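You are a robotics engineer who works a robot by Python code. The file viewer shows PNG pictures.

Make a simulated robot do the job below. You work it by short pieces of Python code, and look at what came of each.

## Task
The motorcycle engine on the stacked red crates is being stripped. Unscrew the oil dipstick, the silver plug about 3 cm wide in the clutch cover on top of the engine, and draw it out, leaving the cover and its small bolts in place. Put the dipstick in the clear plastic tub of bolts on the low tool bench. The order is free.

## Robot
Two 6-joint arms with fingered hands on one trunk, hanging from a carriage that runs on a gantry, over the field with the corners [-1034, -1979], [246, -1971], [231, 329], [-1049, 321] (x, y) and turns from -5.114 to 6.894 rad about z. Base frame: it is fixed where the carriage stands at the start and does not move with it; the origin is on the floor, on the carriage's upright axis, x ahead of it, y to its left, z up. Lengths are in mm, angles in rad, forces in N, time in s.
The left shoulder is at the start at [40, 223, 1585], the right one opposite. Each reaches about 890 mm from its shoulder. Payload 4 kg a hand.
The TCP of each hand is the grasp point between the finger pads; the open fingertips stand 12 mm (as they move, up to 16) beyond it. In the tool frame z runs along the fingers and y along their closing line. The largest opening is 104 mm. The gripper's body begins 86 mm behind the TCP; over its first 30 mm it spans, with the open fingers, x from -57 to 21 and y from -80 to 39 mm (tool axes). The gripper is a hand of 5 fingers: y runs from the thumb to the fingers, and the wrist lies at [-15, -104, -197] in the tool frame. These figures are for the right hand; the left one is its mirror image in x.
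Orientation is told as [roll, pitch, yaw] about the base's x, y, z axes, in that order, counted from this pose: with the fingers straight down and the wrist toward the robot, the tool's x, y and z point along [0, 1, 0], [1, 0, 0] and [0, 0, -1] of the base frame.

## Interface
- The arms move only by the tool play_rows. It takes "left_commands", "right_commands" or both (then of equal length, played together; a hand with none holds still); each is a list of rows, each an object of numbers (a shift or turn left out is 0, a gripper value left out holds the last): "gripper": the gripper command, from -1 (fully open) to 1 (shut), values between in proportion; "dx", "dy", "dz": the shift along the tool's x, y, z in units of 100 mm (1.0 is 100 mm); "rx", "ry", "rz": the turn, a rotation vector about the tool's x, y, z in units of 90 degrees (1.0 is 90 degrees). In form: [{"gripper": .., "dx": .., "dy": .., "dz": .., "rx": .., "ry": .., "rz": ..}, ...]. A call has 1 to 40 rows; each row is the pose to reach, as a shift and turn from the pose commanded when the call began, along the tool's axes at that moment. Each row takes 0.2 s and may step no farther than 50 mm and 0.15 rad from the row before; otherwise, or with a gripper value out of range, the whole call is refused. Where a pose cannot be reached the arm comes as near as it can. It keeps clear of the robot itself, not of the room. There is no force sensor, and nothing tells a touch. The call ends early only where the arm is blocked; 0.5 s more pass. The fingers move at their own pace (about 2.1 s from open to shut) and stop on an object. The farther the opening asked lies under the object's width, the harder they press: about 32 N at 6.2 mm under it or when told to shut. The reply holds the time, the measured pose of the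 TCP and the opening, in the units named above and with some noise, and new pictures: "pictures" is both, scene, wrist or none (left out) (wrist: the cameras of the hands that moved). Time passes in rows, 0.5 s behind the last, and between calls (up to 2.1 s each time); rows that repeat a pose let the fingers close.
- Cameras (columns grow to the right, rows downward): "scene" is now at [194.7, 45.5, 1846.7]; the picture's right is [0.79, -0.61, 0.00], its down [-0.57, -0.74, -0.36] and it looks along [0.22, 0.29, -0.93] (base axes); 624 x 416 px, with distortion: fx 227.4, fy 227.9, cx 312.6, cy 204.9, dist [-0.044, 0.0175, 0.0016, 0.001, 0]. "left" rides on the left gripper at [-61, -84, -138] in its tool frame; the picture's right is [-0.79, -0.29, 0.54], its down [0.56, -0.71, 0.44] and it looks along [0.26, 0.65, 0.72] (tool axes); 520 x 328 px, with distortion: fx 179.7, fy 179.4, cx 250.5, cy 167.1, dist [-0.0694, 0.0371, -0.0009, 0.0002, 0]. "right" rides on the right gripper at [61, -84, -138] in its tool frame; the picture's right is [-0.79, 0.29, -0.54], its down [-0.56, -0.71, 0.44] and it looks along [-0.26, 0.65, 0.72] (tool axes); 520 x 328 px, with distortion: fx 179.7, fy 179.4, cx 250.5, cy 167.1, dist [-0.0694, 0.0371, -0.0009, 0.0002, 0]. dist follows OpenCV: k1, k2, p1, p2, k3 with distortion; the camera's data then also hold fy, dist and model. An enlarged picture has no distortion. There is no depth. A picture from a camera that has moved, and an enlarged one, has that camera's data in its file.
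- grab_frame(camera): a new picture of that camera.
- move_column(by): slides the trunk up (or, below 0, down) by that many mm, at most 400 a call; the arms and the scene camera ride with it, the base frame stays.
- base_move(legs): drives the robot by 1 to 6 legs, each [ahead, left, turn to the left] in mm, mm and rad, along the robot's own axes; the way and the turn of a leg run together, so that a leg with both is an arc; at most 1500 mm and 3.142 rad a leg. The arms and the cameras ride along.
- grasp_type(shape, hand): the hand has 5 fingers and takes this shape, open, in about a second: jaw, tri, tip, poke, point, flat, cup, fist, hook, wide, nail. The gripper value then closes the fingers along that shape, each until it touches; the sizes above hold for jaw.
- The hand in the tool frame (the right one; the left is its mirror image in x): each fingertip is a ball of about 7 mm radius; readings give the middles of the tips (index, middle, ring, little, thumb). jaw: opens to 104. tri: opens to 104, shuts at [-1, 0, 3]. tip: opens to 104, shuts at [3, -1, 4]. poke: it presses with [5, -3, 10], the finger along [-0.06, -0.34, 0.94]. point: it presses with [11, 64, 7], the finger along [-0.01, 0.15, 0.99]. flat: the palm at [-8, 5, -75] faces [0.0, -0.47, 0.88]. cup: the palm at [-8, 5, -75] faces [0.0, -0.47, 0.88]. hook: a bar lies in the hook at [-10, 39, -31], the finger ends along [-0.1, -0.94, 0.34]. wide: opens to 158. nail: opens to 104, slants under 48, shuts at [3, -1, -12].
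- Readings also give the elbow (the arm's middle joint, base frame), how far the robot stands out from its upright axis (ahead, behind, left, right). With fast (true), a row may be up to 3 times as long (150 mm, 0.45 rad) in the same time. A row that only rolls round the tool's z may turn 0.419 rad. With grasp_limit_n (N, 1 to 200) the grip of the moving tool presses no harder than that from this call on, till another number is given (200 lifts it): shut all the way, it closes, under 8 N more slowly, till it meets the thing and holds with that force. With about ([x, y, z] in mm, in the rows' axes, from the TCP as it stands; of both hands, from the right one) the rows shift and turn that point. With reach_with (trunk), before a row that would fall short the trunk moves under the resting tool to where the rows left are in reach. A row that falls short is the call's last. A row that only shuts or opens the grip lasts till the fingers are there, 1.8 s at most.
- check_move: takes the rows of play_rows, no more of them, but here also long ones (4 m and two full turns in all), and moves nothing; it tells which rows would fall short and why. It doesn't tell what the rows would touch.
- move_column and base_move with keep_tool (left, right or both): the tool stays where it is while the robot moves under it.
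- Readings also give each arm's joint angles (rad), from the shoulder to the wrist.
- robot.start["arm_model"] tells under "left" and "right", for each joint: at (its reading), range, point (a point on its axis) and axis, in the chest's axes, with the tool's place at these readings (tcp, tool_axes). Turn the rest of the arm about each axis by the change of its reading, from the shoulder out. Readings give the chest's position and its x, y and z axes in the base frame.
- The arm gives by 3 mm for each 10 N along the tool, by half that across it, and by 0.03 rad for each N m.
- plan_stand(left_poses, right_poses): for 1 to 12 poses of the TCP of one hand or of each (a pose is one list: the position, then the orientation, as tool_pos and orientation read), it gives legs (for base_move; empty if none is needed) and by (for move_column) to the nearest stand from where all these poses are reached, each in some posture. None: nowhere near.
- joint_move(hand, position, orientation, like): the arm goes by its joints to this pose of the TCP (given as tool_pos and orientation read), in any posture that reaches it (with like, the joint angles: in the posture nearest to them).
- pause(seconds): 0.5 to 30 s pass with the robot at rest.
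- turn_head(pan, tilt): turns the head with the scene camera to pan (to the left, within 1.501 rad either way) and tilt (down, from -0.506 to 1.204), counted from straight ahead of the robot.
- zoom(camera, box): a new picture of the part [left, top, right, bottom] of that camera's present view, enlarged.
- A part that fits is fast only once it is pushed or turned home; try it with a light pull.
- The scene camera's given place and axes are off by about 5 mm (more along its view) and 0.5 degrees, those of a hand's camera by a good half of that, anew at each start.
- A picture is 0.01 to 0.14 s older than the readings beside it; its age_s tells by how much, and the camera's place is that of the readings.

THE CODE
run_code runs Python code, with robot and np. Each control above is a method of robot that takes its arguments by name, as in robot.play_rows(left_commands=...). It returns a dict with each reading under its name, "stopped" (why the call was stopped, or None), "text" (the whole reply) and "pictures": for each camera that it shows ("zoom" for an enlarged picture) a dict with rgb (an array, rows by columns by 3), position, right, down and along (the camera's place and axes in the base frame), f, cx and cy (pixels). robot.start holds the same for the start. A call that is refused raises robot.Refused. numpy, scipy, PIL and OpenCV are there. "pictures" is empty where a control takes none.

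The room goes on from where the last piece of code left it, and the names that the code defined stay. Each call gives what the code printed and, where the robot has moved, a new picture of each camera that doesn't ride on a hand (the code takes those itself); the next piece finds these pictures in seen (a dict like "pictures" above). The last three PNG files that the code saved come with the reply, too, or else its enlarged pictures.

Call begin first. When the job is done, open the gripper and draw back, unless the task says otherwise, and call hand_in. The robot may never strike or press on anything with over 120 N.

Request:
begin()

```text
The code runs in /workdir/runs/start0.
clock: 0.0
left_tool_pos: [248.2, 374.7, 1114.0]
left_orientation: [0.001, 0.0, -0.001]
left_opening: 103.4
left_shape: jaw
left_fingertips: [[-10.3, 58.3, 2.8], [11.0, 59.2, 4.1], [31.1, 59.7, 0.3], [54.8, 55.0, -18.2], [-0.5, -59.6, 2.3]]
left_joint angles: [-0.984, 0.845, 0.0, 2.26, -0.073, -0.651, 0.902]
left_elbow: [-133.1, 479.4, 1432.2]
right_tool_pos: [592.6, -425.0, 1124.5]
right_orientation: [0.001, 0.0, 0.001]
right_opening: 103.4
right_shape: jaw
right_fingertips: [[11.1, 57.6, 2.9], [-10.3, 59.2, 4.2], [-31.1, 59.2, -0.2], [-55.0, 54.4, -17.6], [0.0, -58.4, 2.2]]
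right_joint angles: [0.368, 0.363, 0.0, 1.377, 0.391, -1.114, -0.077]
right_elbow: [184.6, -345.0, 1293.3]
trunk travel left (down, up): [-758.0, 42.0]
robot x, y, heading: [2.9, 0.1, -0.001]
stands out: [668.0, 211.0, 562.0, 487.0]
chest position: [-1.0, -0.1, 1584.3]
chest axes: [[1.0, 0.0, 0.0], [0.0, 1.0, 0.0], [0.0, 0.0, 1.0]]
head pan, tilt: [0.918, 1.201]
at 0 s; pictures: scene
```

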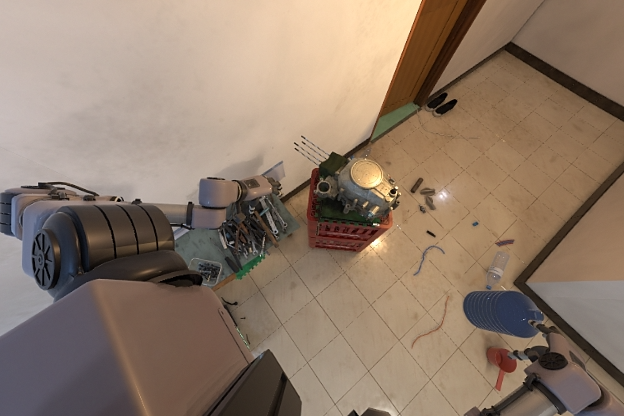

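```python
from PIL import Image
import cv2, json
print(robot.start.keys())
print(json.dumps(robot.start['arm_model']))
p=robot.start['pictures']['scene']
print({k:v for k,v in p.items() if k!='rgb'})
z=robot.zoom(camera='scene', box=[295,135,415,235])
print(z['text'])
Image.fromarray(z['pictures']['zoom']['rgb']).save('a.png')
print({k:v for k,v in z['pictures']['zoom'].items() if k!='rgb'})
z2=robot.zoom(camera='scene', box=[160,170,310,300])
Image.fromarray(z2['pictures']['zoom']['rgb']).save('b.png')
print({k:v for k,v in z2['pictures']['zoom'].items() if k!='rgb'})
```

```text
dict_keys(['stopped', 'text', 'clock', 'left_tool_pos', 'left_orientation', 'left_opening', 'left_shape', 'left_fingertips', 'left_joint angles', 'left_elbow', 'right_tool_pos', 'right_orientation', 'right_opening', 'right_shape', 'right_fingertips', 'right_joint angles', 'right_elbow', 'trunk travel left (down, up)', 'robot x, y, heading', 'stands out', 'chest position', 'chest axes', 'head pan, tilt', 'pictures', 'arm_model'])
{"left": {"at": [-0.98367, 0.84526, 0.0, 2.25968, -0.07243, -0.65101, 0.90199], "range": [[-1.15192, 2.96706], [-0.40143, 2.56563], [0.0, 0.0], [0.03491, 2.51327], [-2.86234, 2.86234], [-2.00713, 2.00713], [-3.00197, 3.00197]], "point": [[40.0, 152.4, 0.0], [40.0, 223.0, 0.0], [-17.0, 300.2, -37.9], [-133.4, 480.4, -151.7], [-58.6, 450.9, -216.7], [144.2, 389.8, -273.1], [177.3, 389.8, -317.0]], "axis": [[0.0, -1.0, 0.0], [0.554, 0.0, -0.8325], [0.0, 0.0, 0.0], [-0.6228, -0.6636, -0.4144], [-0.7788, 0.4755, 0.4091], [-0.6266, -0.6201, -0.4722], [-0.6019, 0.0001, 0.7986]], "slides": [false, false, false, false, false, false, false], "tcp": [248.6, 374.8, -470.3], "tool_axes": [[0.0001, 1.0, 0.0], [1.0, -0.0001, 0.0001], [0.0001, 0.0, -1.0]]}, "right": {"at": [0.36896, 0.36338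, 0.0, 1.37619, 0.39078, -1.113, -0.07679], "range": [[-1.15192, 2.96706], [-0.40143, 2.56563], [0.0, 0.0], [0.03491, 2.51327], [-2.86234, 2.86234], [-2.00713, 2.00713], [-3.00197, 3.00197]], "point": [[40.0, -152.3, 0.0], [40.0, -223.0, 0.0], [74.8, -259.7, -90.0], [184.2, -345.3, -289.1], [285.7, -362.6, -298.8], [487.7, -439.5, -262.7], [520.8, -439.5, -306.7]], "axis": [[0.0, -1.0, 0.0], [-0.9327, 0.0, -0.3606], [0.0, 0.0, 0.0], [-0.1282, -0.9347, 0.3315], [0.9803, -0.0687, 0.1853], [-0.0612, -0.9971, -0.0458], [0.6017, -0.0003, -0.7987]], "slides": [false, false, false, false, false, false, false], "tcp": [592.1, -424.5, -460.0], "tool_axes": [[-0.0001, 1.0, -0.0004], [1.0, 0.0001, -0.0001], [-0.0001, -0.0004, -1.0]]}}
{'position': array([ 194.7,   45.5, 1846.7]), 'right': array([ 0.7949, -0.6068,  0.    ]), 'down': array([-0.5655, -0.7408, -0.3624]), 'along': array([ 0.2199,  0.288 , -0.932 ]), 'f': 227.4, 'cx': 312.6, 'cy': 204.9, 'fy': 227.9, 'dist': array([-0.044 ,  0.0175,  0.0016,  0.001 ,  0.    ]), 'model': 'radial', 'age_s': 0.038}
4.10 times; it has an f, cx and cy of its own
{'position': array([ 194.7,   45.5, 1846.7]), 'right': array([ 0.7949, -0.6068,  0.    ]), 'down': array([-0.5655, -0.7408, -0.3624]), 'along': array([ 0.2199,  0.288 , -0.932 ]), 'f': 933.1, 'cx': 135.8, 'cy': 290.0, 'age_s': 0.038}
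{'position': array([ 194.7,   45.5, 1846.7]), 'right': array([ 0.7949, -0.6068,  0.    ]), 'down': array([-0.5655, -0.7408, -0.3624]), 'along': array([ 0.2199,  0.288 , -0.932 ]), 'f': 711.0, 'cx': 560.0, 'cy': 111.5, 'age_s': 0.038}
at 0 s; pictures: a.png, b.png
```

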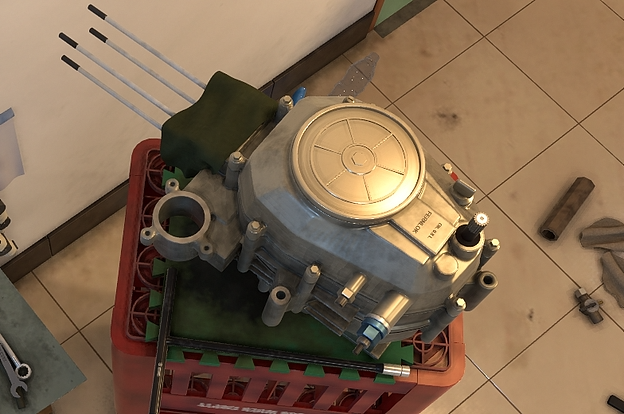

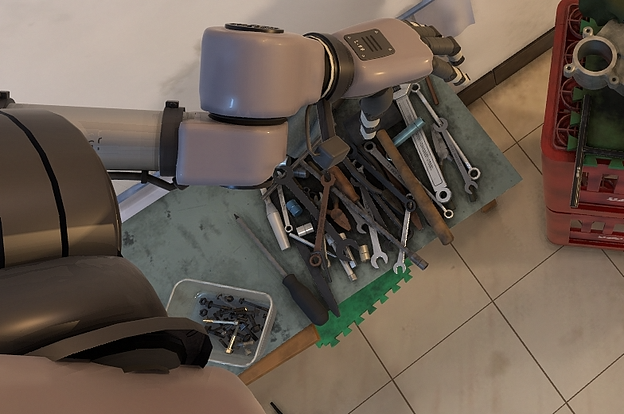

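```python
def sv(p,name,s=1):
    im=Image.fromarray(p['rgb'])
    if s!=1: im=im.resize((int(im.width*s),int(im.height*s)),Image.LANCZOS)
    im.save(name)
def zm(cam,box,name,s=1):
    z=robot.zoom(camera=cam, box=box); p=z['pictures']['zoom']; sv(p,name,s); return p
z1=zm('scene',[352,172,402,222],'a.png',2)
print({k:v for k,v in z1.items() if k!='rgb'}, z1['rgb'].shape)
l=robot.grab_frame(camera='left')['pictures']['left']; sv(l,'b.png',2)
r=robot.grab_frame(camera='right')['pictures']['right']; sv(r,'c.png',2)
print({k:v for k,v in l.items() if k!='rgb'})
print({k:v for k,v in r.items() if k!='rgb'})
```

```text
{'position': array([ 194.7,   45.5, 1846.7]), 'right': array([ 0.7949, -0.6068,  0.    ]), 'down': array([-0.5655, -0.7408, -0.3624]), 'along': array([ 0.2199,  0.288 , -0.932 ]), 'f': 1875.5, 'cx': -221.8, 'cy': 272.8, 'age_s': 0.038} (414, 624, 3)
{'position': array([ 165.3,  312.1, 1252. ]), 'right': array([-0.2891, -0.7883, -0.5431]), 'down': array([-0.7054,  0.5589, -0.4359]), 'along': array([ 0.6471,  0.257 , -0.7178]), 'f': 179.7, 'cx': 250.5, 'cy': 167.1, 'fy': 179.4, 'dist': array([-0.0694,  0.0371, -0.0009,  0.0002,  0.    ]), 'model': 'radial', 'age_s': 0.029}
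{'position': array([ 508.9, -362.4, 1263.7]), 'right': array([ 0.2891, -0.7879,  0.5437]), 'down': array([-0.7047, -0.5596, -0.4361]), 'along': array([ 0.6479, -0.2571, -0.7171]), 'f': 179.7, 'cx': 250.5, 'cy': 167.1, 'fy': 179.4, 'dist': array([-0.0694,  0.0371, -0.0009,  0.0002,  0.    ]), 'model': 'radial', 'age_s': 0.038}
at 0 s; pictures: a.png, b.png, c.png
```

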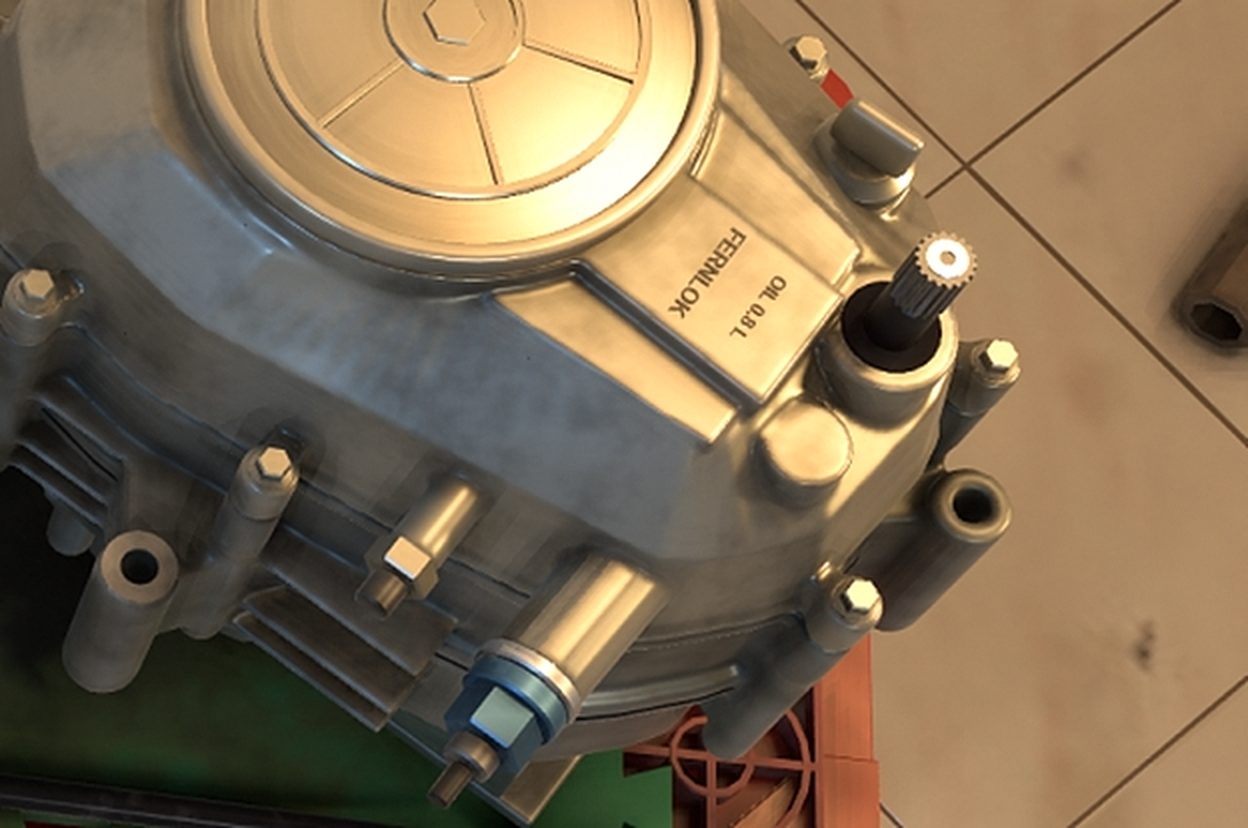

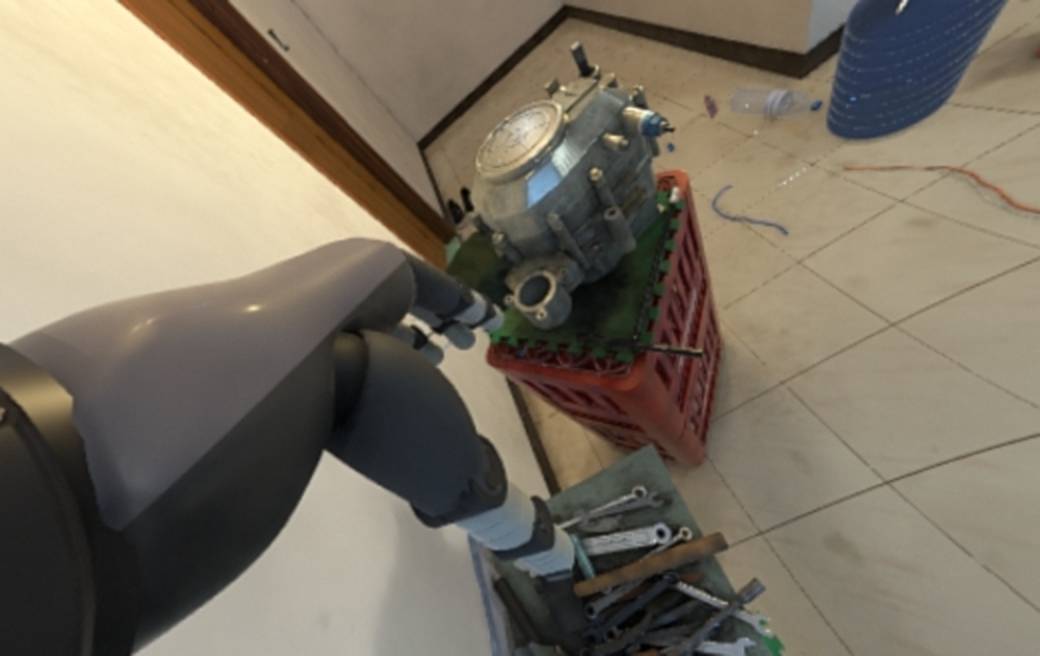

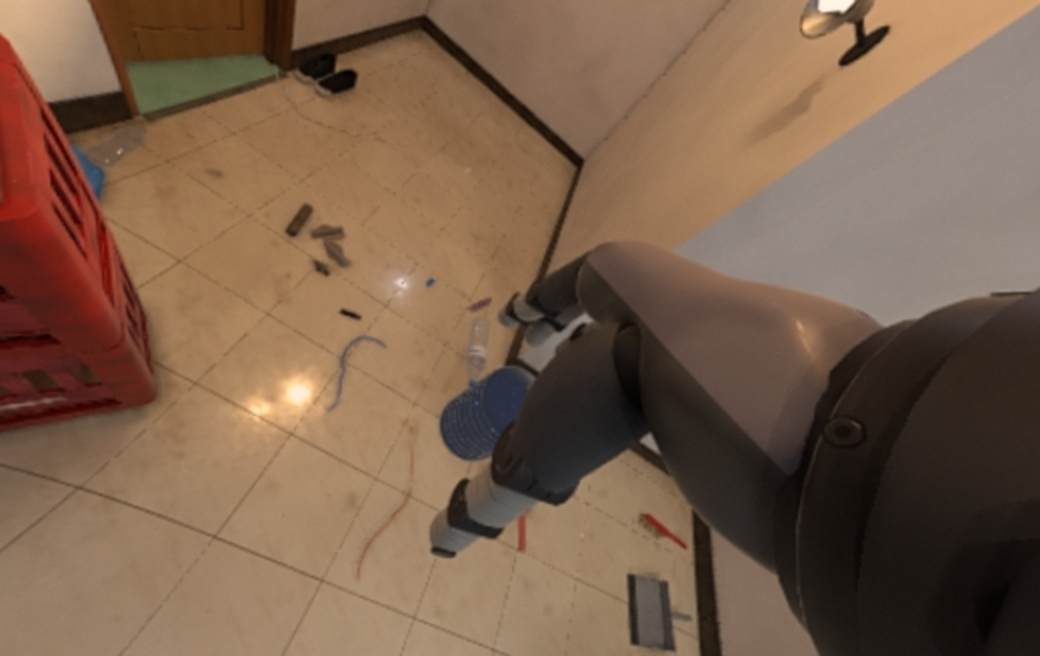

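```python
zl=zm('left',[235,10,345,90],'a.png',2)
print({k:v for k,v in zl.items() if k!='rgb'}, zl['rgb'].shape)
z2=zm('scene',[376,172,400,196],'b.png',2)
print({k:v for k,v in z2.items() if k!='rgb'}, z2['rgb'].shape)
```

```text
{'position': array([ 165.3,  312.1, 1252. ]), 'right': array([-0.2891, -0.7883, -0.5431]), 'down': array([-0.7054,  0.5589, -0.4359]), 'along': array([ 0.6471,  0.257 , -0.7178]), 'f': 700.2, 'cx': 101.5, 'cy': 631.7, 'age_s': 0.029} (327, 520, 3)
{'position': array([ 194.7,   45.5, 1846.7]), 'right': array([ 0.7949, -0.6068,  0.    ]), 'down': array([-0.5655, -0.7408, -0.3624]), 'along': array([ 0.2199,  0.288 , -0.932 ]), 'f': 3456.7, 'cx': -840.0, 'cy': 526.5, 'age_s': 0.038} (414, 624, 3)
at 0 s; pictures: a.png, b.png
```

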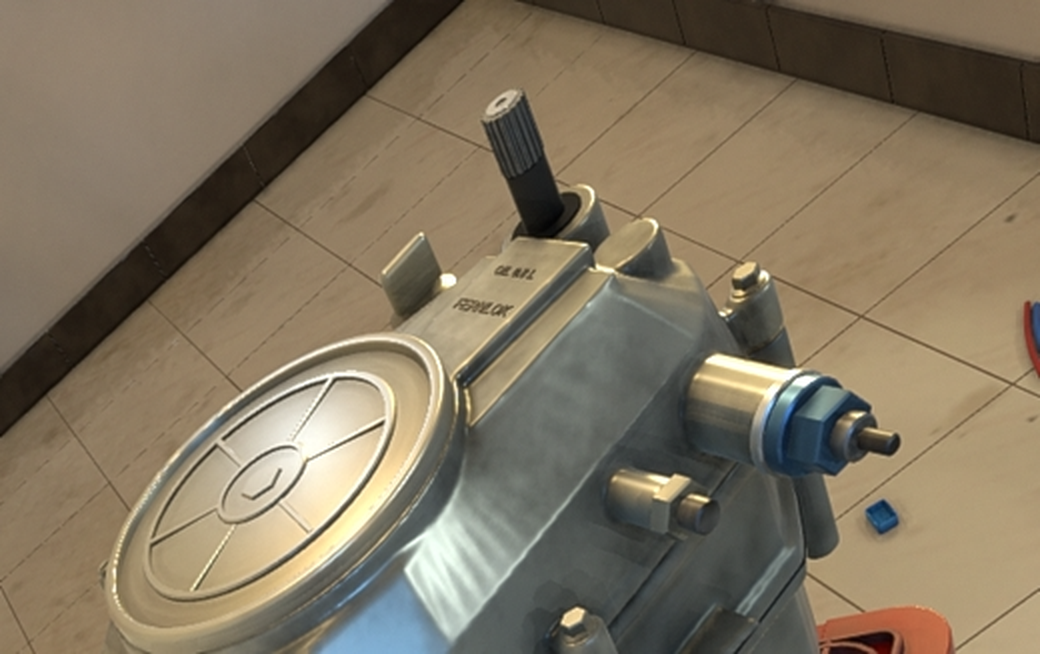

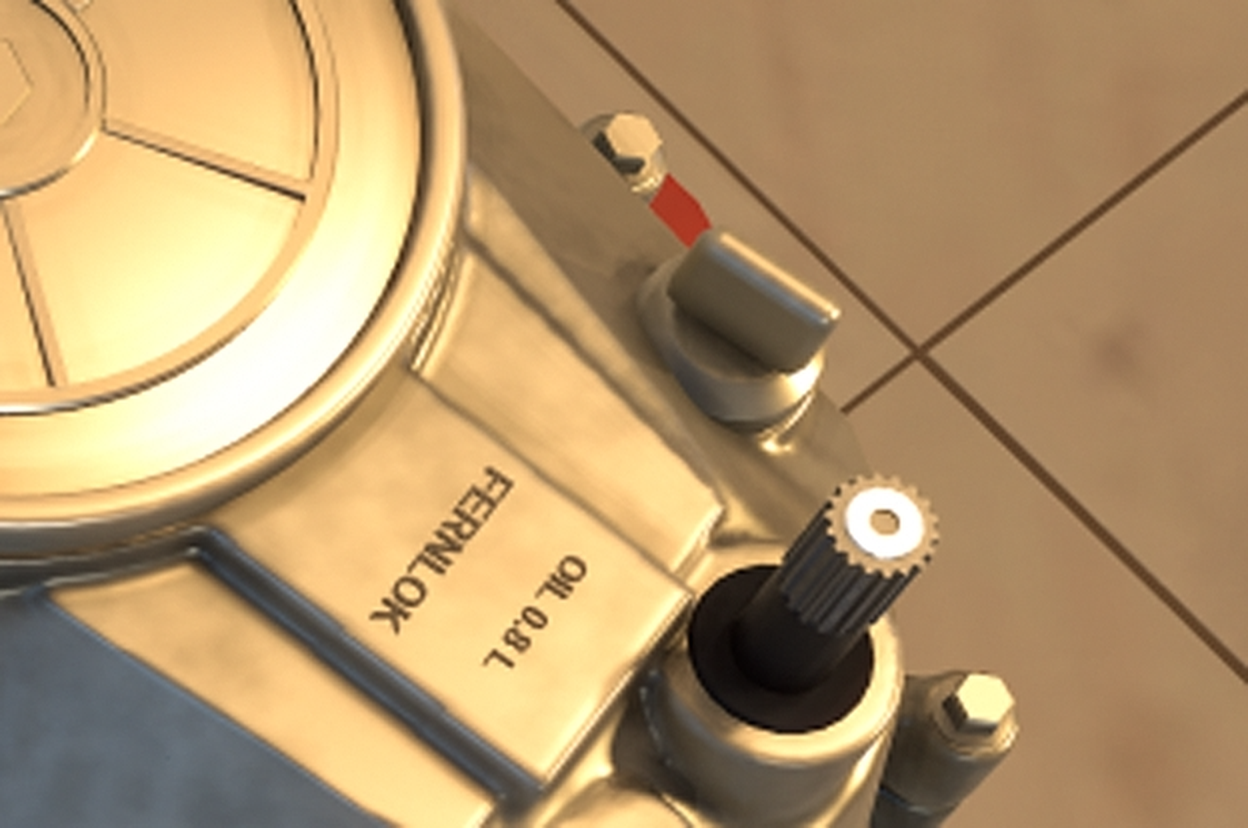

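```python
def ray(p,u,v,s=1):
    u=(u+0.5)/s-0.5; v=(v+0.5)/s-0.5
    if 'dist' in p and p['dist'] is not None:
        K=np.array([[p['f'],0,p['cx']],[0,p.get('fy',p['f']),p['cy']],[0,0,1]])
        xy=cv2.undistortPoints(np.array([[[u,v]]],float),K,np.array(p['dist']))[0,0]
    else: xy=[(u-p['cx'])/p['f'],(v-p['cy'])/p['f']]
    d=xy[0]*p['right']+xy[1]*p['down']+p['along']
    return np.array(p['position'],float),d/np.linalg.norm(d)
def tri(*rs):
    A=np.zeros((3,3));b=np.zeros(3)
    for o,d in rs:
        M=np.eye(3)-np.outer(d,d);A+=M;b+=M@o
    x=np.linalg.solve(A,b)
    return x.round(1),[round(float(np.linalg.norm(np.cross(x-o,d))),1) for o,d in rs]
def onz(r,z):
    o,d=r; return o+d*(z-o[2])/d[2]
def proj(p,X,s=1):
    X=np.array(X,float)-p['position']; x,y,z=X@p['right'],X@p['down'],X@p['along']
    x/=z;y/=z
    if 'dist' in p:
        k1,k2,p1,p2,k3=p['dist']; r2=x*x+y*y; c=1+k1*r2+k2*r2*r2+k3*r2**3
        x,y=x*c+2*p1*x*y+p2*(r2+2*x*x), y*c+p1*(r2+2*y*y)+2*p2*x*y
    return np.array([(p['f']*x+p['cx']+.5)*s-.5,(p.get('fy',p['f'])*y+p['cy']+.5)*s-.5])
print('shaft top',tri(ray(z2,885,521,2),ray(zl,503,102,2)))
print('fin A',tri(ray(z2,716,233,2),ray(zl,383,273,2)))
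print('fin B',tri(ray(z2,835,315,2),ray(zl,422,234,2)))
print('cover centre',tri(ray(z1,454,14,2),ray(zl,260,483,2)))
print('bolt',tri(ray(z1,860,596,2),ray(zl,745,272,2)))
print('boss',tri(ray(z1,805,440,2),ray(zl,628,243,2)))
print('bolt2',tri(ray(z1,272,462,2),ray(zl,573,617,2)))
print('seal',tri(ray(z2,783,648,2),ray(zl,548,215,2)))
```

```text
shaft top (array([ 688.2,  148.5, 1043.2]), [4.2, 4.2])
fin A (array([ 718.2,  196.6, 1015.4]), [4.1, 4.1])
fin B (array([ 722.7,  178.2, 1014.5]), [4.1, 4.1])
cover centre (array([ 653.9,  274.7, 1018.3]), [4.1, 4.1])
bolt (array([653.5, 106.3, 962.3]), [3.5, 3.5])
boss (array([651.9, 140.1, 998.9]), [4.6, 4.6])
bolt2 (array([559.7, 223.1, 964. ]), [3.3, 3.3])
seal (array([ 686.6,  148.3, 1006.6]), [4.2, 4.2])
at 0 s; pictures: none, as the robot has not moved
```

```python
S0=robot.start['pictures']['scene']
for uv in [(290,196),(370,143),(505,47),(622,118),(620,170),(520,282)]:
    print(uv,onz(ray(S0,*uv),0).round())
zb=z2b=zm('scene',[160,170,310,300],'a.png',2)
zl2=zm('left',[230,200,420,328],'b.png',2)
```

```text
(290, 196) [523. 805.   0.]
(370, 143) [1473.  792.   -0.]
(505, 47) [3805.  842.    0.]
(622, 118) [3785. -561.    0.]
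(620, 170) [3157. -859.    0.]
(520, 282) [1534. -887.    0.]
at 0 s; pictures: a.png, b.png
```

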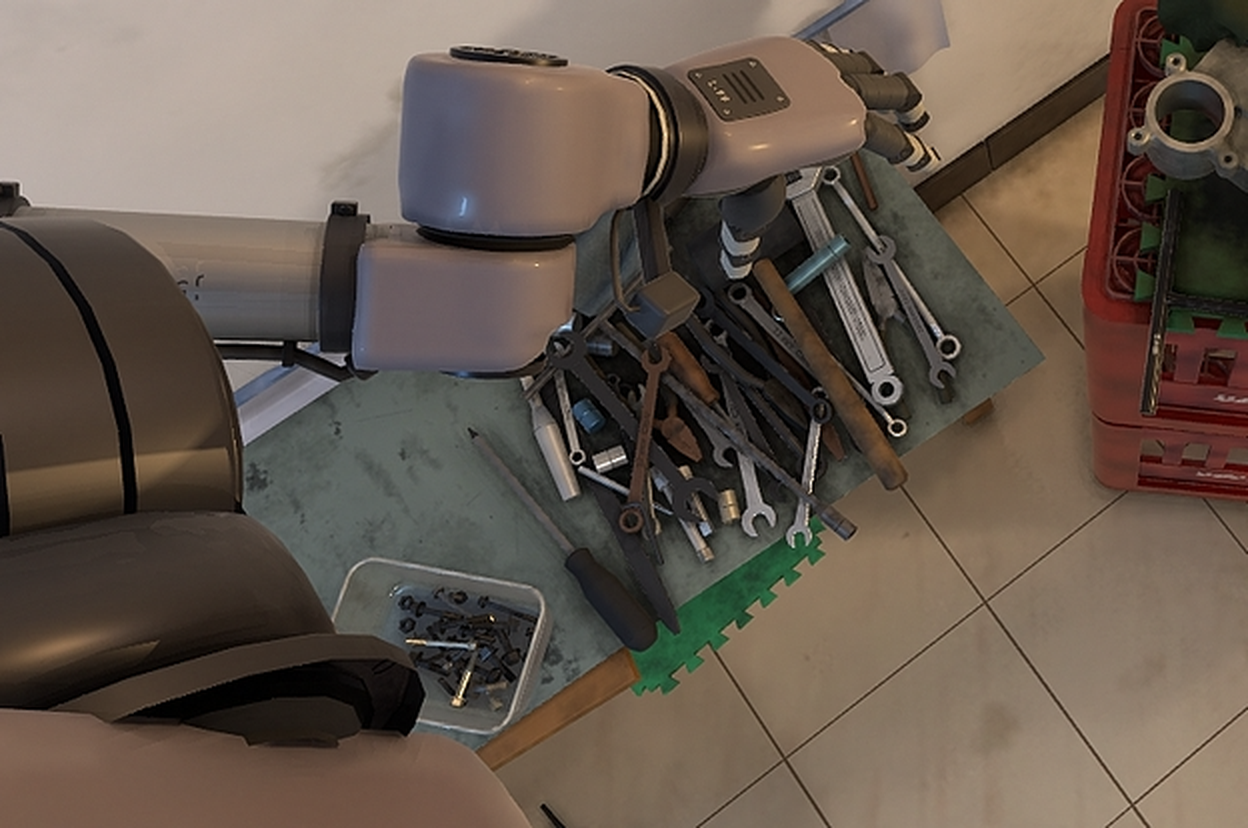

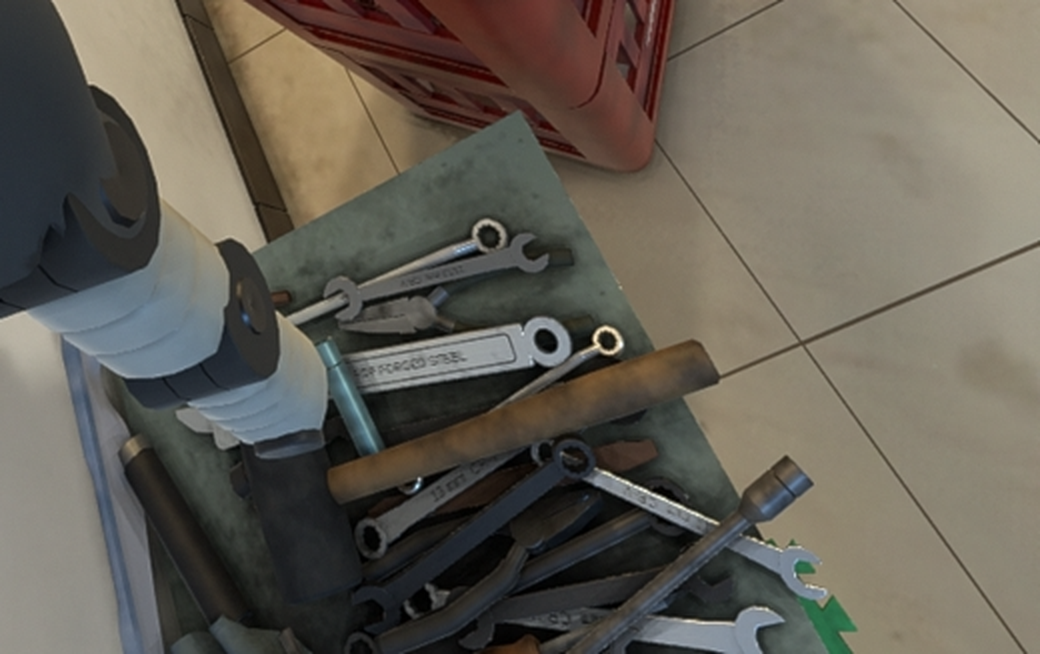

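```python
print('corner',tri(ray(zb,1044,357,2),ray(zl2,520,110,2)))
print('ring',tri(ray(zb,886,390,2),ray(zl2,547,341,2)))
print('ring2',tri(ray(zb,897,428,2),ray(zl2,607,341,2)))
for z in (450,500,550,600):
    print(z,[onz(ray(zb,*uv,2),z).round() for uv in [(360,560),(548,590),(505,735)]])
from scipy.spatial.transform import Rotation as Ro
R0=np.array([[0,1,0],[1,0,0],[0,0,-1.]]).T
def Rof(rpy): return Ro.from_euler('xyz',rpy).as_matrix()@R0
def rpyof(R): return Ro.from_matrix(R@R0.T).as_euler('xyz')
st=dict(robot.start)
def upd(r):
    for k,v in r.items():
        if k not in('pictures','text'): st[k]=v
    return r
def pose(h): return np.array(st[h+'_tool_pos'],float),Rof(st[h+'_orientation'])
for h in ('left','right'):
  for yaws in ([-1.5,-1,-.5,0,.5,1,1.5],[-.5,0,.5,1,1.5,2,2.5],[-2.5,-2,-1.5,-1,-.5,0,.5]):
    r=robot.plan_stand(**{h+'_poses':[[720,187,1010,0,0,y] for y in yaws]})
    print(h,yaws,r['text'])
```

```text
corner (array([354. , 370.1, 590.6]), [2.7, 2.7])
ring (array([222.8, 422.8, 626.4]), [0.2, 0.2])
ring2 (array([212.3, 395.2, 604.1]), [0.5, 0.5])
450 [array([-271.,  646.,  450.]), array([-140.,  510.,  450.]), array([-236.,  419.,  450.])]
500 [array([-254.,  624.,  500.]), array([-128.,  494.,  500.]), array([-221.,  406.,  500.])]
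550 [array([-237.,  603.,  550.]), array([-116.,  477.,  550.]), array([-205.,  392.,  550.])]
600 [array([-221.,  581.,  600.]), array([-104.,  461.,  600.]), array([-190.,  379.,  600.])]
left [-1.5, -1, -0.5, 0, 0.5, 1, 1.5] legs: [[150.0, 0.0, 0.0], [0.0, 0.0, -0.262]]
by: -200.0
left [-0.5, 0, 0.5, 1, 1.5, 2, 2.5] legs: [[230.5, -76.0, 0.0], [0.0, 0.0, -0.524]]
by: 0.0
left [-2.5, -2, -1.5, -1, -0.5, 0, 0.5] legs: [[225.0, 0.0, 0.0], [0.0, 0.0, -0.262]]
by: -300.0
right [-1.5, -1, -0.5, 0, 0.5, 1, 1.5] legs: [[150.0, 300.0, 0.0], [0.0, 0.0, 0.262]]
by: -200.0
right [-0.5, 0, 0.5, 1, 1.5, 2, 2.5] legs: [[228.5, 224.0, 0.0], [0.0, 0.0, 0.524]]
by: -100.0
right [-2.5, -2, -1.5, -1, -0.5, 0, 0.5] legs: [[228.5, 224.0, 0.0], [0.0, 0.0, 1.047]]
by: 0.0
at 0 s; pictures: scene
```

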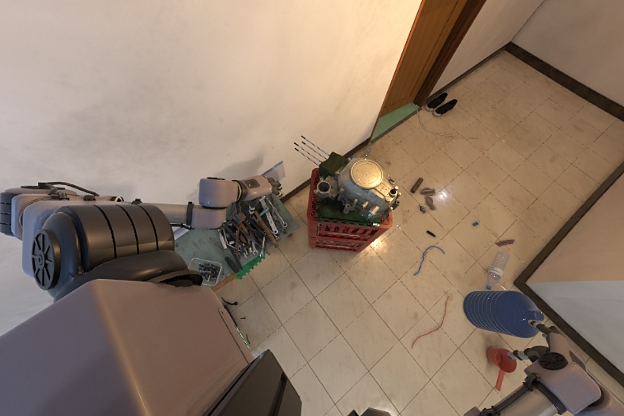

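```python
def rows_to(P0,Ra,way,grip=None,step=30,ang=0.12):
    # way: list of (P,R); returns rows relative to P0,Ra
    rows=[];Pc,Rc=P0,Ra
    for P,R in way:
        P=np.array(P,float)
        rv=Ro.from_matrix(Rc.T@R).as_rotvec()
        n=max(1,int(np.ceil(max(np.linalg.norm(P-Pc)/step,np.linalg.norm(rv)/ang))))
        for i in range(1,n+1):
            Pi=Pc+(P-Pc)*i/n; Ri=Rc@Ro.from_rotvec(rv*i/n).as_matrix()
            d=Ra.T@(Pi-P0)/100; w=Ro.from_matrix(Ra.T@Ri).as_rotvec()/(np.pi/2)
            row=dict(dx=d[0],dy=d[1],dz=d[2],rx=w[0],ry=w[1],rz=w[2])
            row={k:float(v) for k,v in row.items()}
            if grip is not None: row['gripper']=grip
            rows.append(row)
        Pc,Rc=P,R
    return rows
def show(h):
    print(h,st[h+'_tool_pos'],st[h+'_orientation'],'open',st[h+'_opening'],'q',st[h+'_joint angles'],'elbow',st[h+'_elbow'])
def go(h,P,R=None,grip=None,step=30,ang=0.12,check=True,**kw):
    P0,Ra=pose(h)
    if R is None: R=Ra
    if np.shape(R)==(3,): R=Rof(R)
    rows=rows_to(P0,Ra,[(P,R)],grip,step,ang)
    r=upd(robot.play_rows(**{h+'_commands':rows},**kw))
    if r['stopped']: print('STOP',r['stopped'])
    show(h); return r
def chk(h,P,R=None):
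    P0,Ra=pose(h)
    if R is None: R=Ra
    if np.shape(R)==(3,): R=Rof(R)
    r=robot.check_move(**{h+'_commands':rows_to(P0,Ra,[(P,R)],None,45,.14)}); print(r['text']); return r
r=chk('left',[330,374,1200]); print(r.keys())
r=go('left',[330,374,1200]); print(r['text'])
r=go('right',[520,-400,1200])
```

```text
left hand would fall short: row 2, 3 (row 2: the arm can't take that pose from this posture; short by 29.0 mm and 0.0 rad; the last pose is in reach with the trunk moved by -400.0 mm; with reach_with the robot looks for a place from which the rows are in reach)
left fingertips at the last pose, as now bent (base frame): [[388.0, 363.0, 1198.0], [389.0, 384.0, 1197.0], [389.0, 405.0, 1201.0], [385.0, 429.0, 1219.0], [271.0, 374.0, 1199.0]]
dict_keys(['stopped', 'text', 'left hand would fall short', 'left fingertips at the last pose, as now bent (base frame)', 'pictures'])
left [285.5, 373.2, 1153.7] [0.001, 0.0, -0.001] open 103.6 q [-1.014, 1.162, 0.0, 2.307, -0.126, -0.705, 1.257] elbow [-59.6, 537.2, 1488.0]
clock: 0.9
left_tool_pos: [285.5, 373.2, 1153.7]
left_orientation: [0.001, 0.0, -0.001]
left_opening: 103.6
left_shape: jaw
left_fingertips: [[-10.3, 58.3, 2.8], [11.0, 59.2, 4.1], [31.1, 59.7, 0.3], [54.8, 55.0, -18.2], [-0.5, -59.6, 2.3]]
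left_joint angles: [-1.014, 1.162, 0.0, 2.307, -0.126, -0.705, 1.257]
left_elbow: [-59.6, 537.2, 1488.0]
left hand out of reach, approached as far as the arm can: row 2 (row 2: the arm can't take that pose from this posture; short by 5.0 mm and 0.0 rad)
right_tool_pos: [592.5, -425.1, 1124.4]
right_orientation: [0.001, 0.0, 0.001]
right_opening: 103.4
right_shape: jaw
right_fingertips: [[11.1, 57.6, 2.9], [-10.3, 59.2, 4.2], [-31.1, 59.2, -0.2], [-55.0, 54.4, -17.6], [0.0, -58.4, 2.2]]
right_joint angles: [0.37, 0.363, 0.0, 1.375, 0.391, -1.112, -0.077]
right_elbow: [184.6, -345.0, 1293.3]
left joints allow a turn about the tool's z of: [0.0, -1.745]
trunk travel left (down, up): [-758.0, 42.0]
robot x, y, heading: [2.9, 0.1, -0.001]
stands out: [668.0, 133.0, 620.0, 487.0]
chest position: [-1.1, -0.2, 1584.8]
chest axes: [[1.0, 0.0001, -0.0002], [-0.0001, 1.0, -0.0001], [0.0002, 0.0001, 1.0]]
head pan, tilt: [0.918, 1.201]
right [518.2, -400.1, 1199.0] [-0.001, -0.001, 0.001] open 103.5 q [0.15, 0.483, 0.0, 1.881, 0.429, -1.353, 0.145] elbow [114.9, -382.6, 1287.4]
at 2 s; pictures: scene
```

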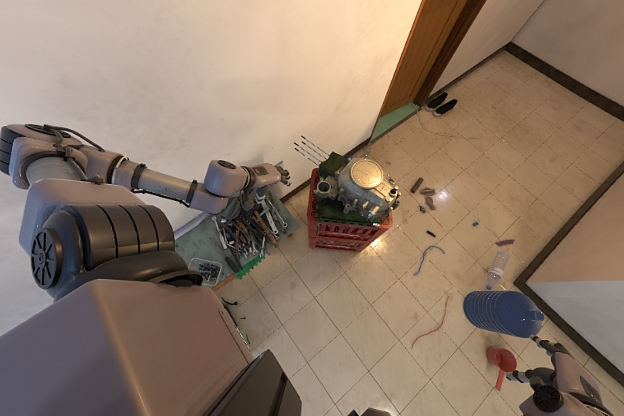

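```python
from scipy.optimize import least_squares
AM=robot.start['arm_model']
def fk(h,q,allp=False):
    m=AM[h]; R=np.eye(3); t=np.zeros(3); pts=[]
    for i in range(7):
        a=np.array(m['axis'][i]); p=np.array(m['point'][i])
        pts.append(R@p+t)
        if np.linalg.norm(a)<.5: continue
        Ri=Ro.from_rotvec(a/np.linalg.norm(a)*(q[i]-m['at'][i])).as_matrix()
        t=R@(p-Ri@p)+t; R=R@Ri
    P=R@np.array(m['tcp'])+t; T=R@np.array(m['tool_axes']).T
    return (P,T,pts) if allp else (P,T)
def chest(): return np.array(st['chest position']),np.array(st['chest axes']).T
for h in('left','right'):
    c,C=chest();P,T=fk(h,st[h+'_joint angles']); print(c+C@P,rpyof(C@T))
IDX=[0,1,3,4,5,6]
def ik(h,P,R,q0,c,C):
    Pl=C.T@(np.array(P)-c); Rl=C.T@R
    rg=np.array(AM[h]['range'])[IDX]
    def f(x):
        q=np.zeros(7);q[IDX]=x
        p,T=fk(h,q); return np.r_[(p-Pl)/200,Ro.from_matrix(T.T@Rl).as_rotvec()]
    x0=np.clip(np.array(q0)[IDX],rg[:,0]+1e-3,rg[:,1]-1e-3)
    s=least_squares(f,x0,bounds=(rg[:,0],rg[:,1]),xtol=1e-6,ftol=1e-8,max_nfev=40)
    q=np.zeros(7);q[IDX]=s.x
    return q,np.linalg.norm(s.fun),np.min(np.minimum(s.x-rg[:,0],rg[:,1]-s.x))
def Rz(a): return Ro.from_euler('z',a).as_matrix()
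def sweep(h,P,c,hd,y0=0,verbose=False):
    C=Rz(hd); q,e,m=ik(h,P,Rof([0,0,y0]),[0.3,0.4,0,1.4,0,-1.1,0],c,C)
    if e>2e-3: return None
    out=[]
    for sg in(-1,1):
        qq=q.copy();y=y0
        for k in range(20):
            q2,e,m=ik(h,P,Rof([0,0,y+sg*.2]),qq,c,C)
            if e>2e-3 or m<.05 or np.abs(q2-qq).max()>.6: break
            qq=q2;y+=sg*.2
            if verbose: print(round(y,1),qq.round(2),(c+C@fk(h,qq,True)[2][3]).round())
        out.append(round(y,1))
    return out
import time;t=time.time()
for z in (1585,1450,1300):
  for (x,y,hd) in [(220,0,0),(220,0,-.4),(220,-150,-.4),(120,0,-.3),(220,-150,0)]:
    print(z,x,y,hd,sweep('left',[720,187,1005],np.array([x,y,z]),hd),round(time.time()-t))
```

```text
[ 284.76954747  372.78958366 1152.19211545] [-0.00061483  0.00054765 -0.0011643 ]
[ 517.57696688 -399.95886367 1198.40655998] [-0.00276986 -0.00120996 -0.00038241]
1585 220 0 0 [-2.2, 2.2] 0
1585 220 0 -0.4 [-2.6, 2.2] 0
1585 220 -150 -0.4 [-2.8, 2.4] 1
1585 120 0 -0.3 [-1.8, 1.8] 1
1585 220 -150 0 [-1.8, 2.4] 1
1450 220 0 0 [-1.6, 0] 1
1450 220 0 -0.4 [-2.2, 1.4] 1
1450 220 -150 -0.4 None 1
1450 120 0 -0.3 [-2.0, 1.8] 1
1450 220 -150 0 [-1.6, 2.0] 2
1300 220 0 0 [-0.6, 0] 2
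1300 220 0 -0.4 [0, 0.2] 2
1300 220 -150 -0.4 None 2
1300 120 0 -0.3 [-1.6, 1.0] 2
1300 220 -150 0 [-1.4, 1.2] 2
at 2 s; pictures: none, as the robot has not moved
```

```python
print(sweep('left',[720,187,1005],np.array([220,-120,1585]),-.4,verbose=True))
r=upd(robot.base_move(legs=[[0,0,-0.4],[ 220*np.cos(.4)+120*np.sin(.4)-3, 220*np.sin(.4)-120*np.cos(.4),0]]))
print(r['text'])
r=upd(robot.turn_head(pan=0.95,tilt=1.1))
```

```text
-0.2 [-0.45  0.6   0.    1.69  0.28 -0.61  0.45] [ 330.  285. 1315.]
-0.4 [-0.45  0.66  0.    1.69  0.54 -0.57  0.14] [ 342.  301. 1328.]
-0.6 [-0.44  0.73  0.    1.68  0.84 -0.57 -0.21] [ 358.  313. 1340.]
-0.8 [-0.41  0.79  0.    1.64  1.12 -0.63 -0.57] [ 376.  321. 1350.]
-1.0 [-0.35  0.82  0.    1.58  1.34 -0.74 -0.89] [ 394.  322. 1354.]
-1.2 [-0.27  0.82  0.    1.5   1.46 -0.9  -1.16] [ 411.  315. 1351.]
-1.4 [-0.18  0.81  0.    1.42  1.49 -1.07 -1.37] [ 428.  303. 1345.]
-1.6 [-0.09  0.77  0.    1.34  1.47 -1.25 -1.56] [ 445.  288. 1337.]
-1.8 [ 0.    0.73  0.    1.26  1.41 -1.42 -1.74] [ 462.  270. 1330.]
-2.0 [ 0.09  0.69  0.    1.18  1.32 -1.57 -1.91] [ 479.  250. 1323.]
-2.2 [ 0.17  0.64  0.    1.11  1.21 -1.7  -2.09] [ 495.  229. 1318.]
-2.4 [ 0.24  0.59  0.    1.06  1.07 -1.81 -2.27] [ 508.  209. 1315.]
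-2.6 [ 0.29  0.54  0.    1.01  0.93 -1.89 -2.46] [ 517.  189. 1311.]
-2.8 [ 0.32  0.5   0.    0.98  0.78 -1.95 -2.64] [ 522.  172. 1308.]
0.2 [-0.4   0.47  0.    1.68 -0.08 -0.8   0.94] [ 319.  250. 1291.]
0.4 [-0.36  0.41  0.    1.66 -0.2  -0.92  1.12] [ 320.  230. 1280.]
0.6 [-0.32  0.36  0.    1.64 -0.28 -1.05  1.27] [ 326.  210. 1270.]
0.8 [-0.26  0.32  0.    1.61 -0.34 -1.18  1.42] [ 335.  190. 1261.]
1.0 [-0.2   0.28  0.    1.57 -0.38 -1.31  1.56] [ 348.  172. 1255.]
1.2 [-0.14  0.26  0.    1.52 -0.39 -1.43  1.7 ] [ 364.  157. 1251.]
1.4 [-0.07  0.24  0.    1.46 -0.38 -1.55  1.84] [ 382.  144. 1250.]
1.6 [-0.01  0.24  0.    1.4  -0.35 -1.66  1.99] [ 401.  134. 1250.]
1.8 [ 0.06  0.24  0.    1.33 -0.29 -1.75  2.14] [ 422.  127. 1253.]
2.0 [ 0.12  0.25  0.    1.26 -0.22 -1.84  2.3 ] [ 441.  122. 1258.]
2.2 [ 0.18  0.27  0.    1.2  -0.12 -1.91  2.47] [ 461.  120. 1264.]
[-2.8, 2.2]
clock: 5.3
left_tool_pos: [624.1, 114.8, 1153.0]
left_orientation: [0.0, 0.0, -0.401]
left_opening: 103.6
left_shape: jaw
left_fingertips: [[-10.3, 58.3, 2.8], [11.0, 59.2, 4.1], [31.1, 59.7, 0.3], [54.8, 55.0, -18.2], [-0.5, -59.6, 2.3]]
left_joint angles: [-1.018, 1.169, 0.0, 2.307, -0.131, -0.705, 1.267]
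left_elbow: [372.9, 401.7, 1489.5]
right_tool_pos: [537.1, -688.6, 1198.7]
right_orientation: [0.001, 0.001, -0.401]
right_opening: 103.5
right_shape: jaw
right_fingertips: [[11.1, 57.6, 2.9], [-10.3, 59.2, 4.2], [-31.1, 59.2, -0.2], [-55.0, 54.4, -17.6], [0.0, -58.4, 2.2]]
right_joint angles: [0.154, 0.485, 0.0, 1.88, 0.433, -1.356, 0.145]
right_elbow: [172.2, -515.3, 1287.2]
trunk travel left (down, up): [-758.0, 42.0]
robot x, y, heading: [215.7, -116.5, -0.399]
stands out: [595.0, 132.0, 620.0, 462.0]
chest position: [214.4, -119.0, 1584.5]
chest axes: [[0.9206, -0.3906, -0.0001], [0.3906, 0.9206, 0.0001], [0.0, -0.0001, 1.0]]
head pan, tilt: [0.918, 1.201]
at 6 s; pictures: scene
```

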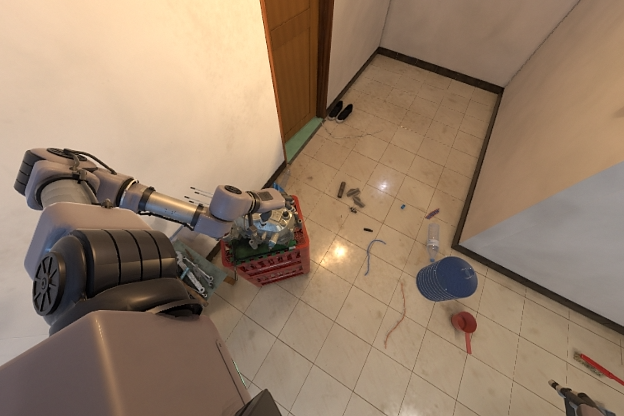

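```python
D=np.array([720,187,1008.])
def grab(cam,name=None,s=2):
    p=robot.grab_frame(camera=cam)['pictures'][cam]
    if name: sv(p,name,s)
    return p
def zat(cam,X,half,name,s=2):
    p=grab(cam); u,v=proj(p,X); H,W=p['rgb'].shape[:2]
    hw=half*W/H
    box=[max(0,u-hw),max(0,v-half),min(W,u+hw),min(H,v+half)]
    return zm(cam,[float(b) for b in box],name,s)
l1=grab('left','a.png'); print(proj(l1,D,2))
zA=zat('left',D,35,'b.png')
print(st['head pan, tilt'])
```

```text
[480.86354532 455.74777117]
[0.951, 1.098]
at 6 s; pictures: a.png, b.png
```

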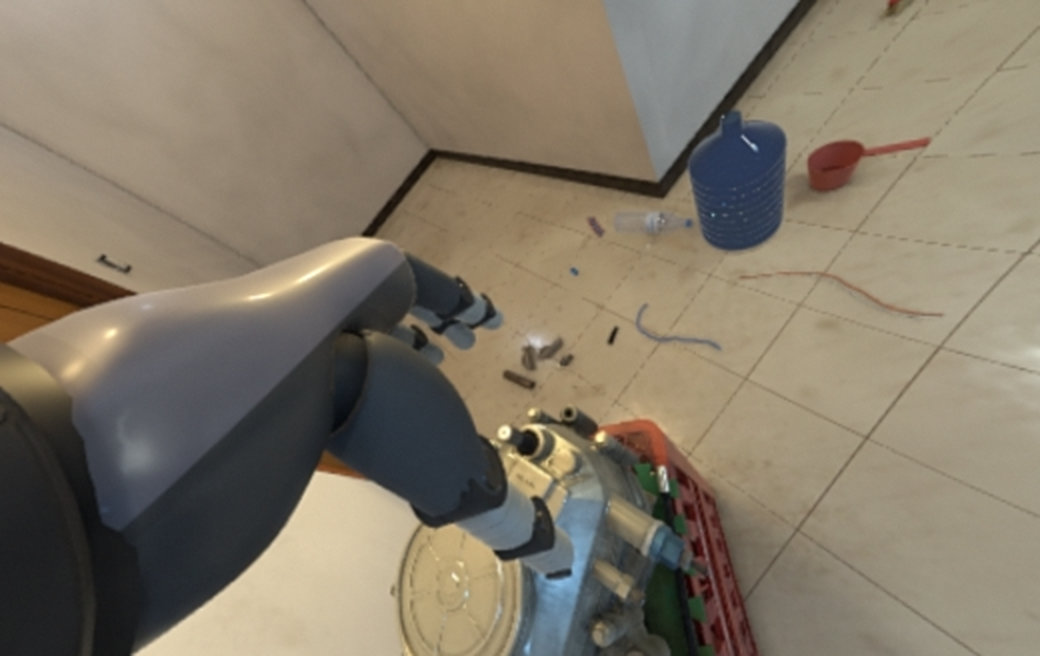

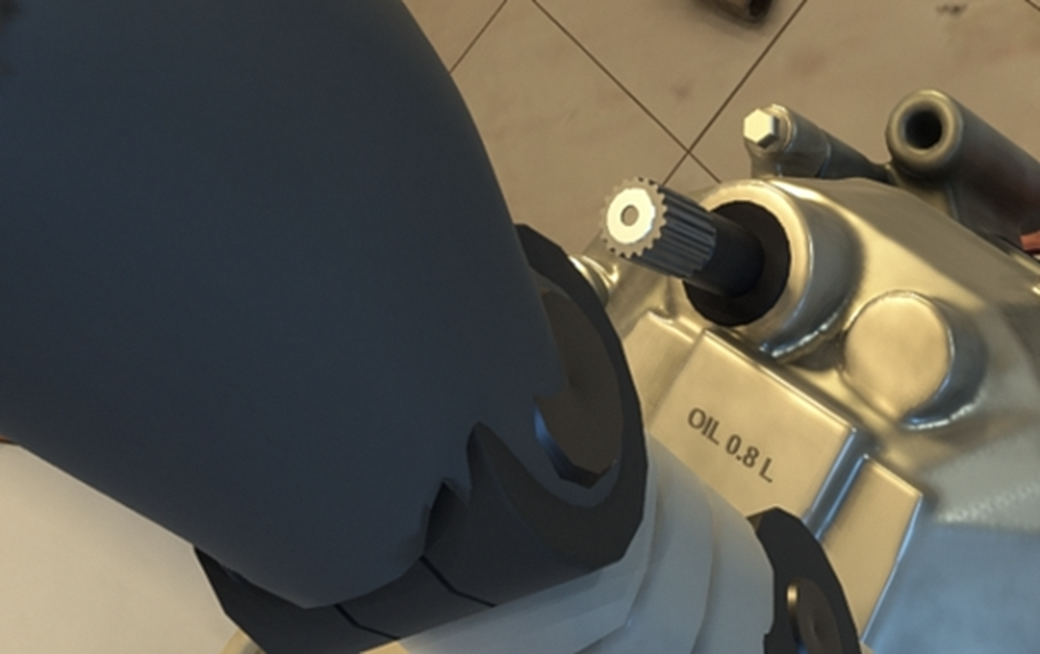

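```python
V={}
def view(y,z=1085,off=(35,0),name='a.png'):
    R=Rof([0,0,y]); P=np.array([D[0],D[1],z])+R@np.array([off[0],off[1],0])
    go('left',P,R)
    robot.pause(seconds=0.5)
    p=zat('left',D,28,name); V[name+str(y)]=p; return p
go('left',[700,200,1150],[0,0,-0.4])
vA=view(-1.2,name='a.png')
vB=view(0.0,name='b.png')
vC=view(1.6,name='c.png')
```

```text
left [625.3, 114.0, 1153.4] [0.0, 0.0, -0.401] open 103.6 q [-1.028, 1.194, 0.0, 2.3, -0.15, -0.696, 1.306] elbow [380.1, 399.9, 1491.1]
left [628.6, 114.5, 1151.8] [0.001, -0.001, -0.42] open 103.6 q [-1.019, 1.192, 0.0, 2.292, -0.133, -0.681, 1.278] elbow [378.3, 406.3, 1493.6]
left [718.2, 222.0, 1084.1] [-0.003, -0.001, -0.002] open 103.6 q [-0.67, 0.918, 0.0, 1.899, 0.129, -0.696, 1.096] elbow [346.7, 367.2, 1404.1]
left [683.8, 185.8, 1084.3] [-0.001, -0.003, 1.609] open 103.6 q [-0.11, 0.283, 0.0, 1.761, -0.321, -1.92, 1.93] elbow [370.7, 161.5, 1248.4]
at 14 s; pictures: scene, a.png, b.png, c.png
```

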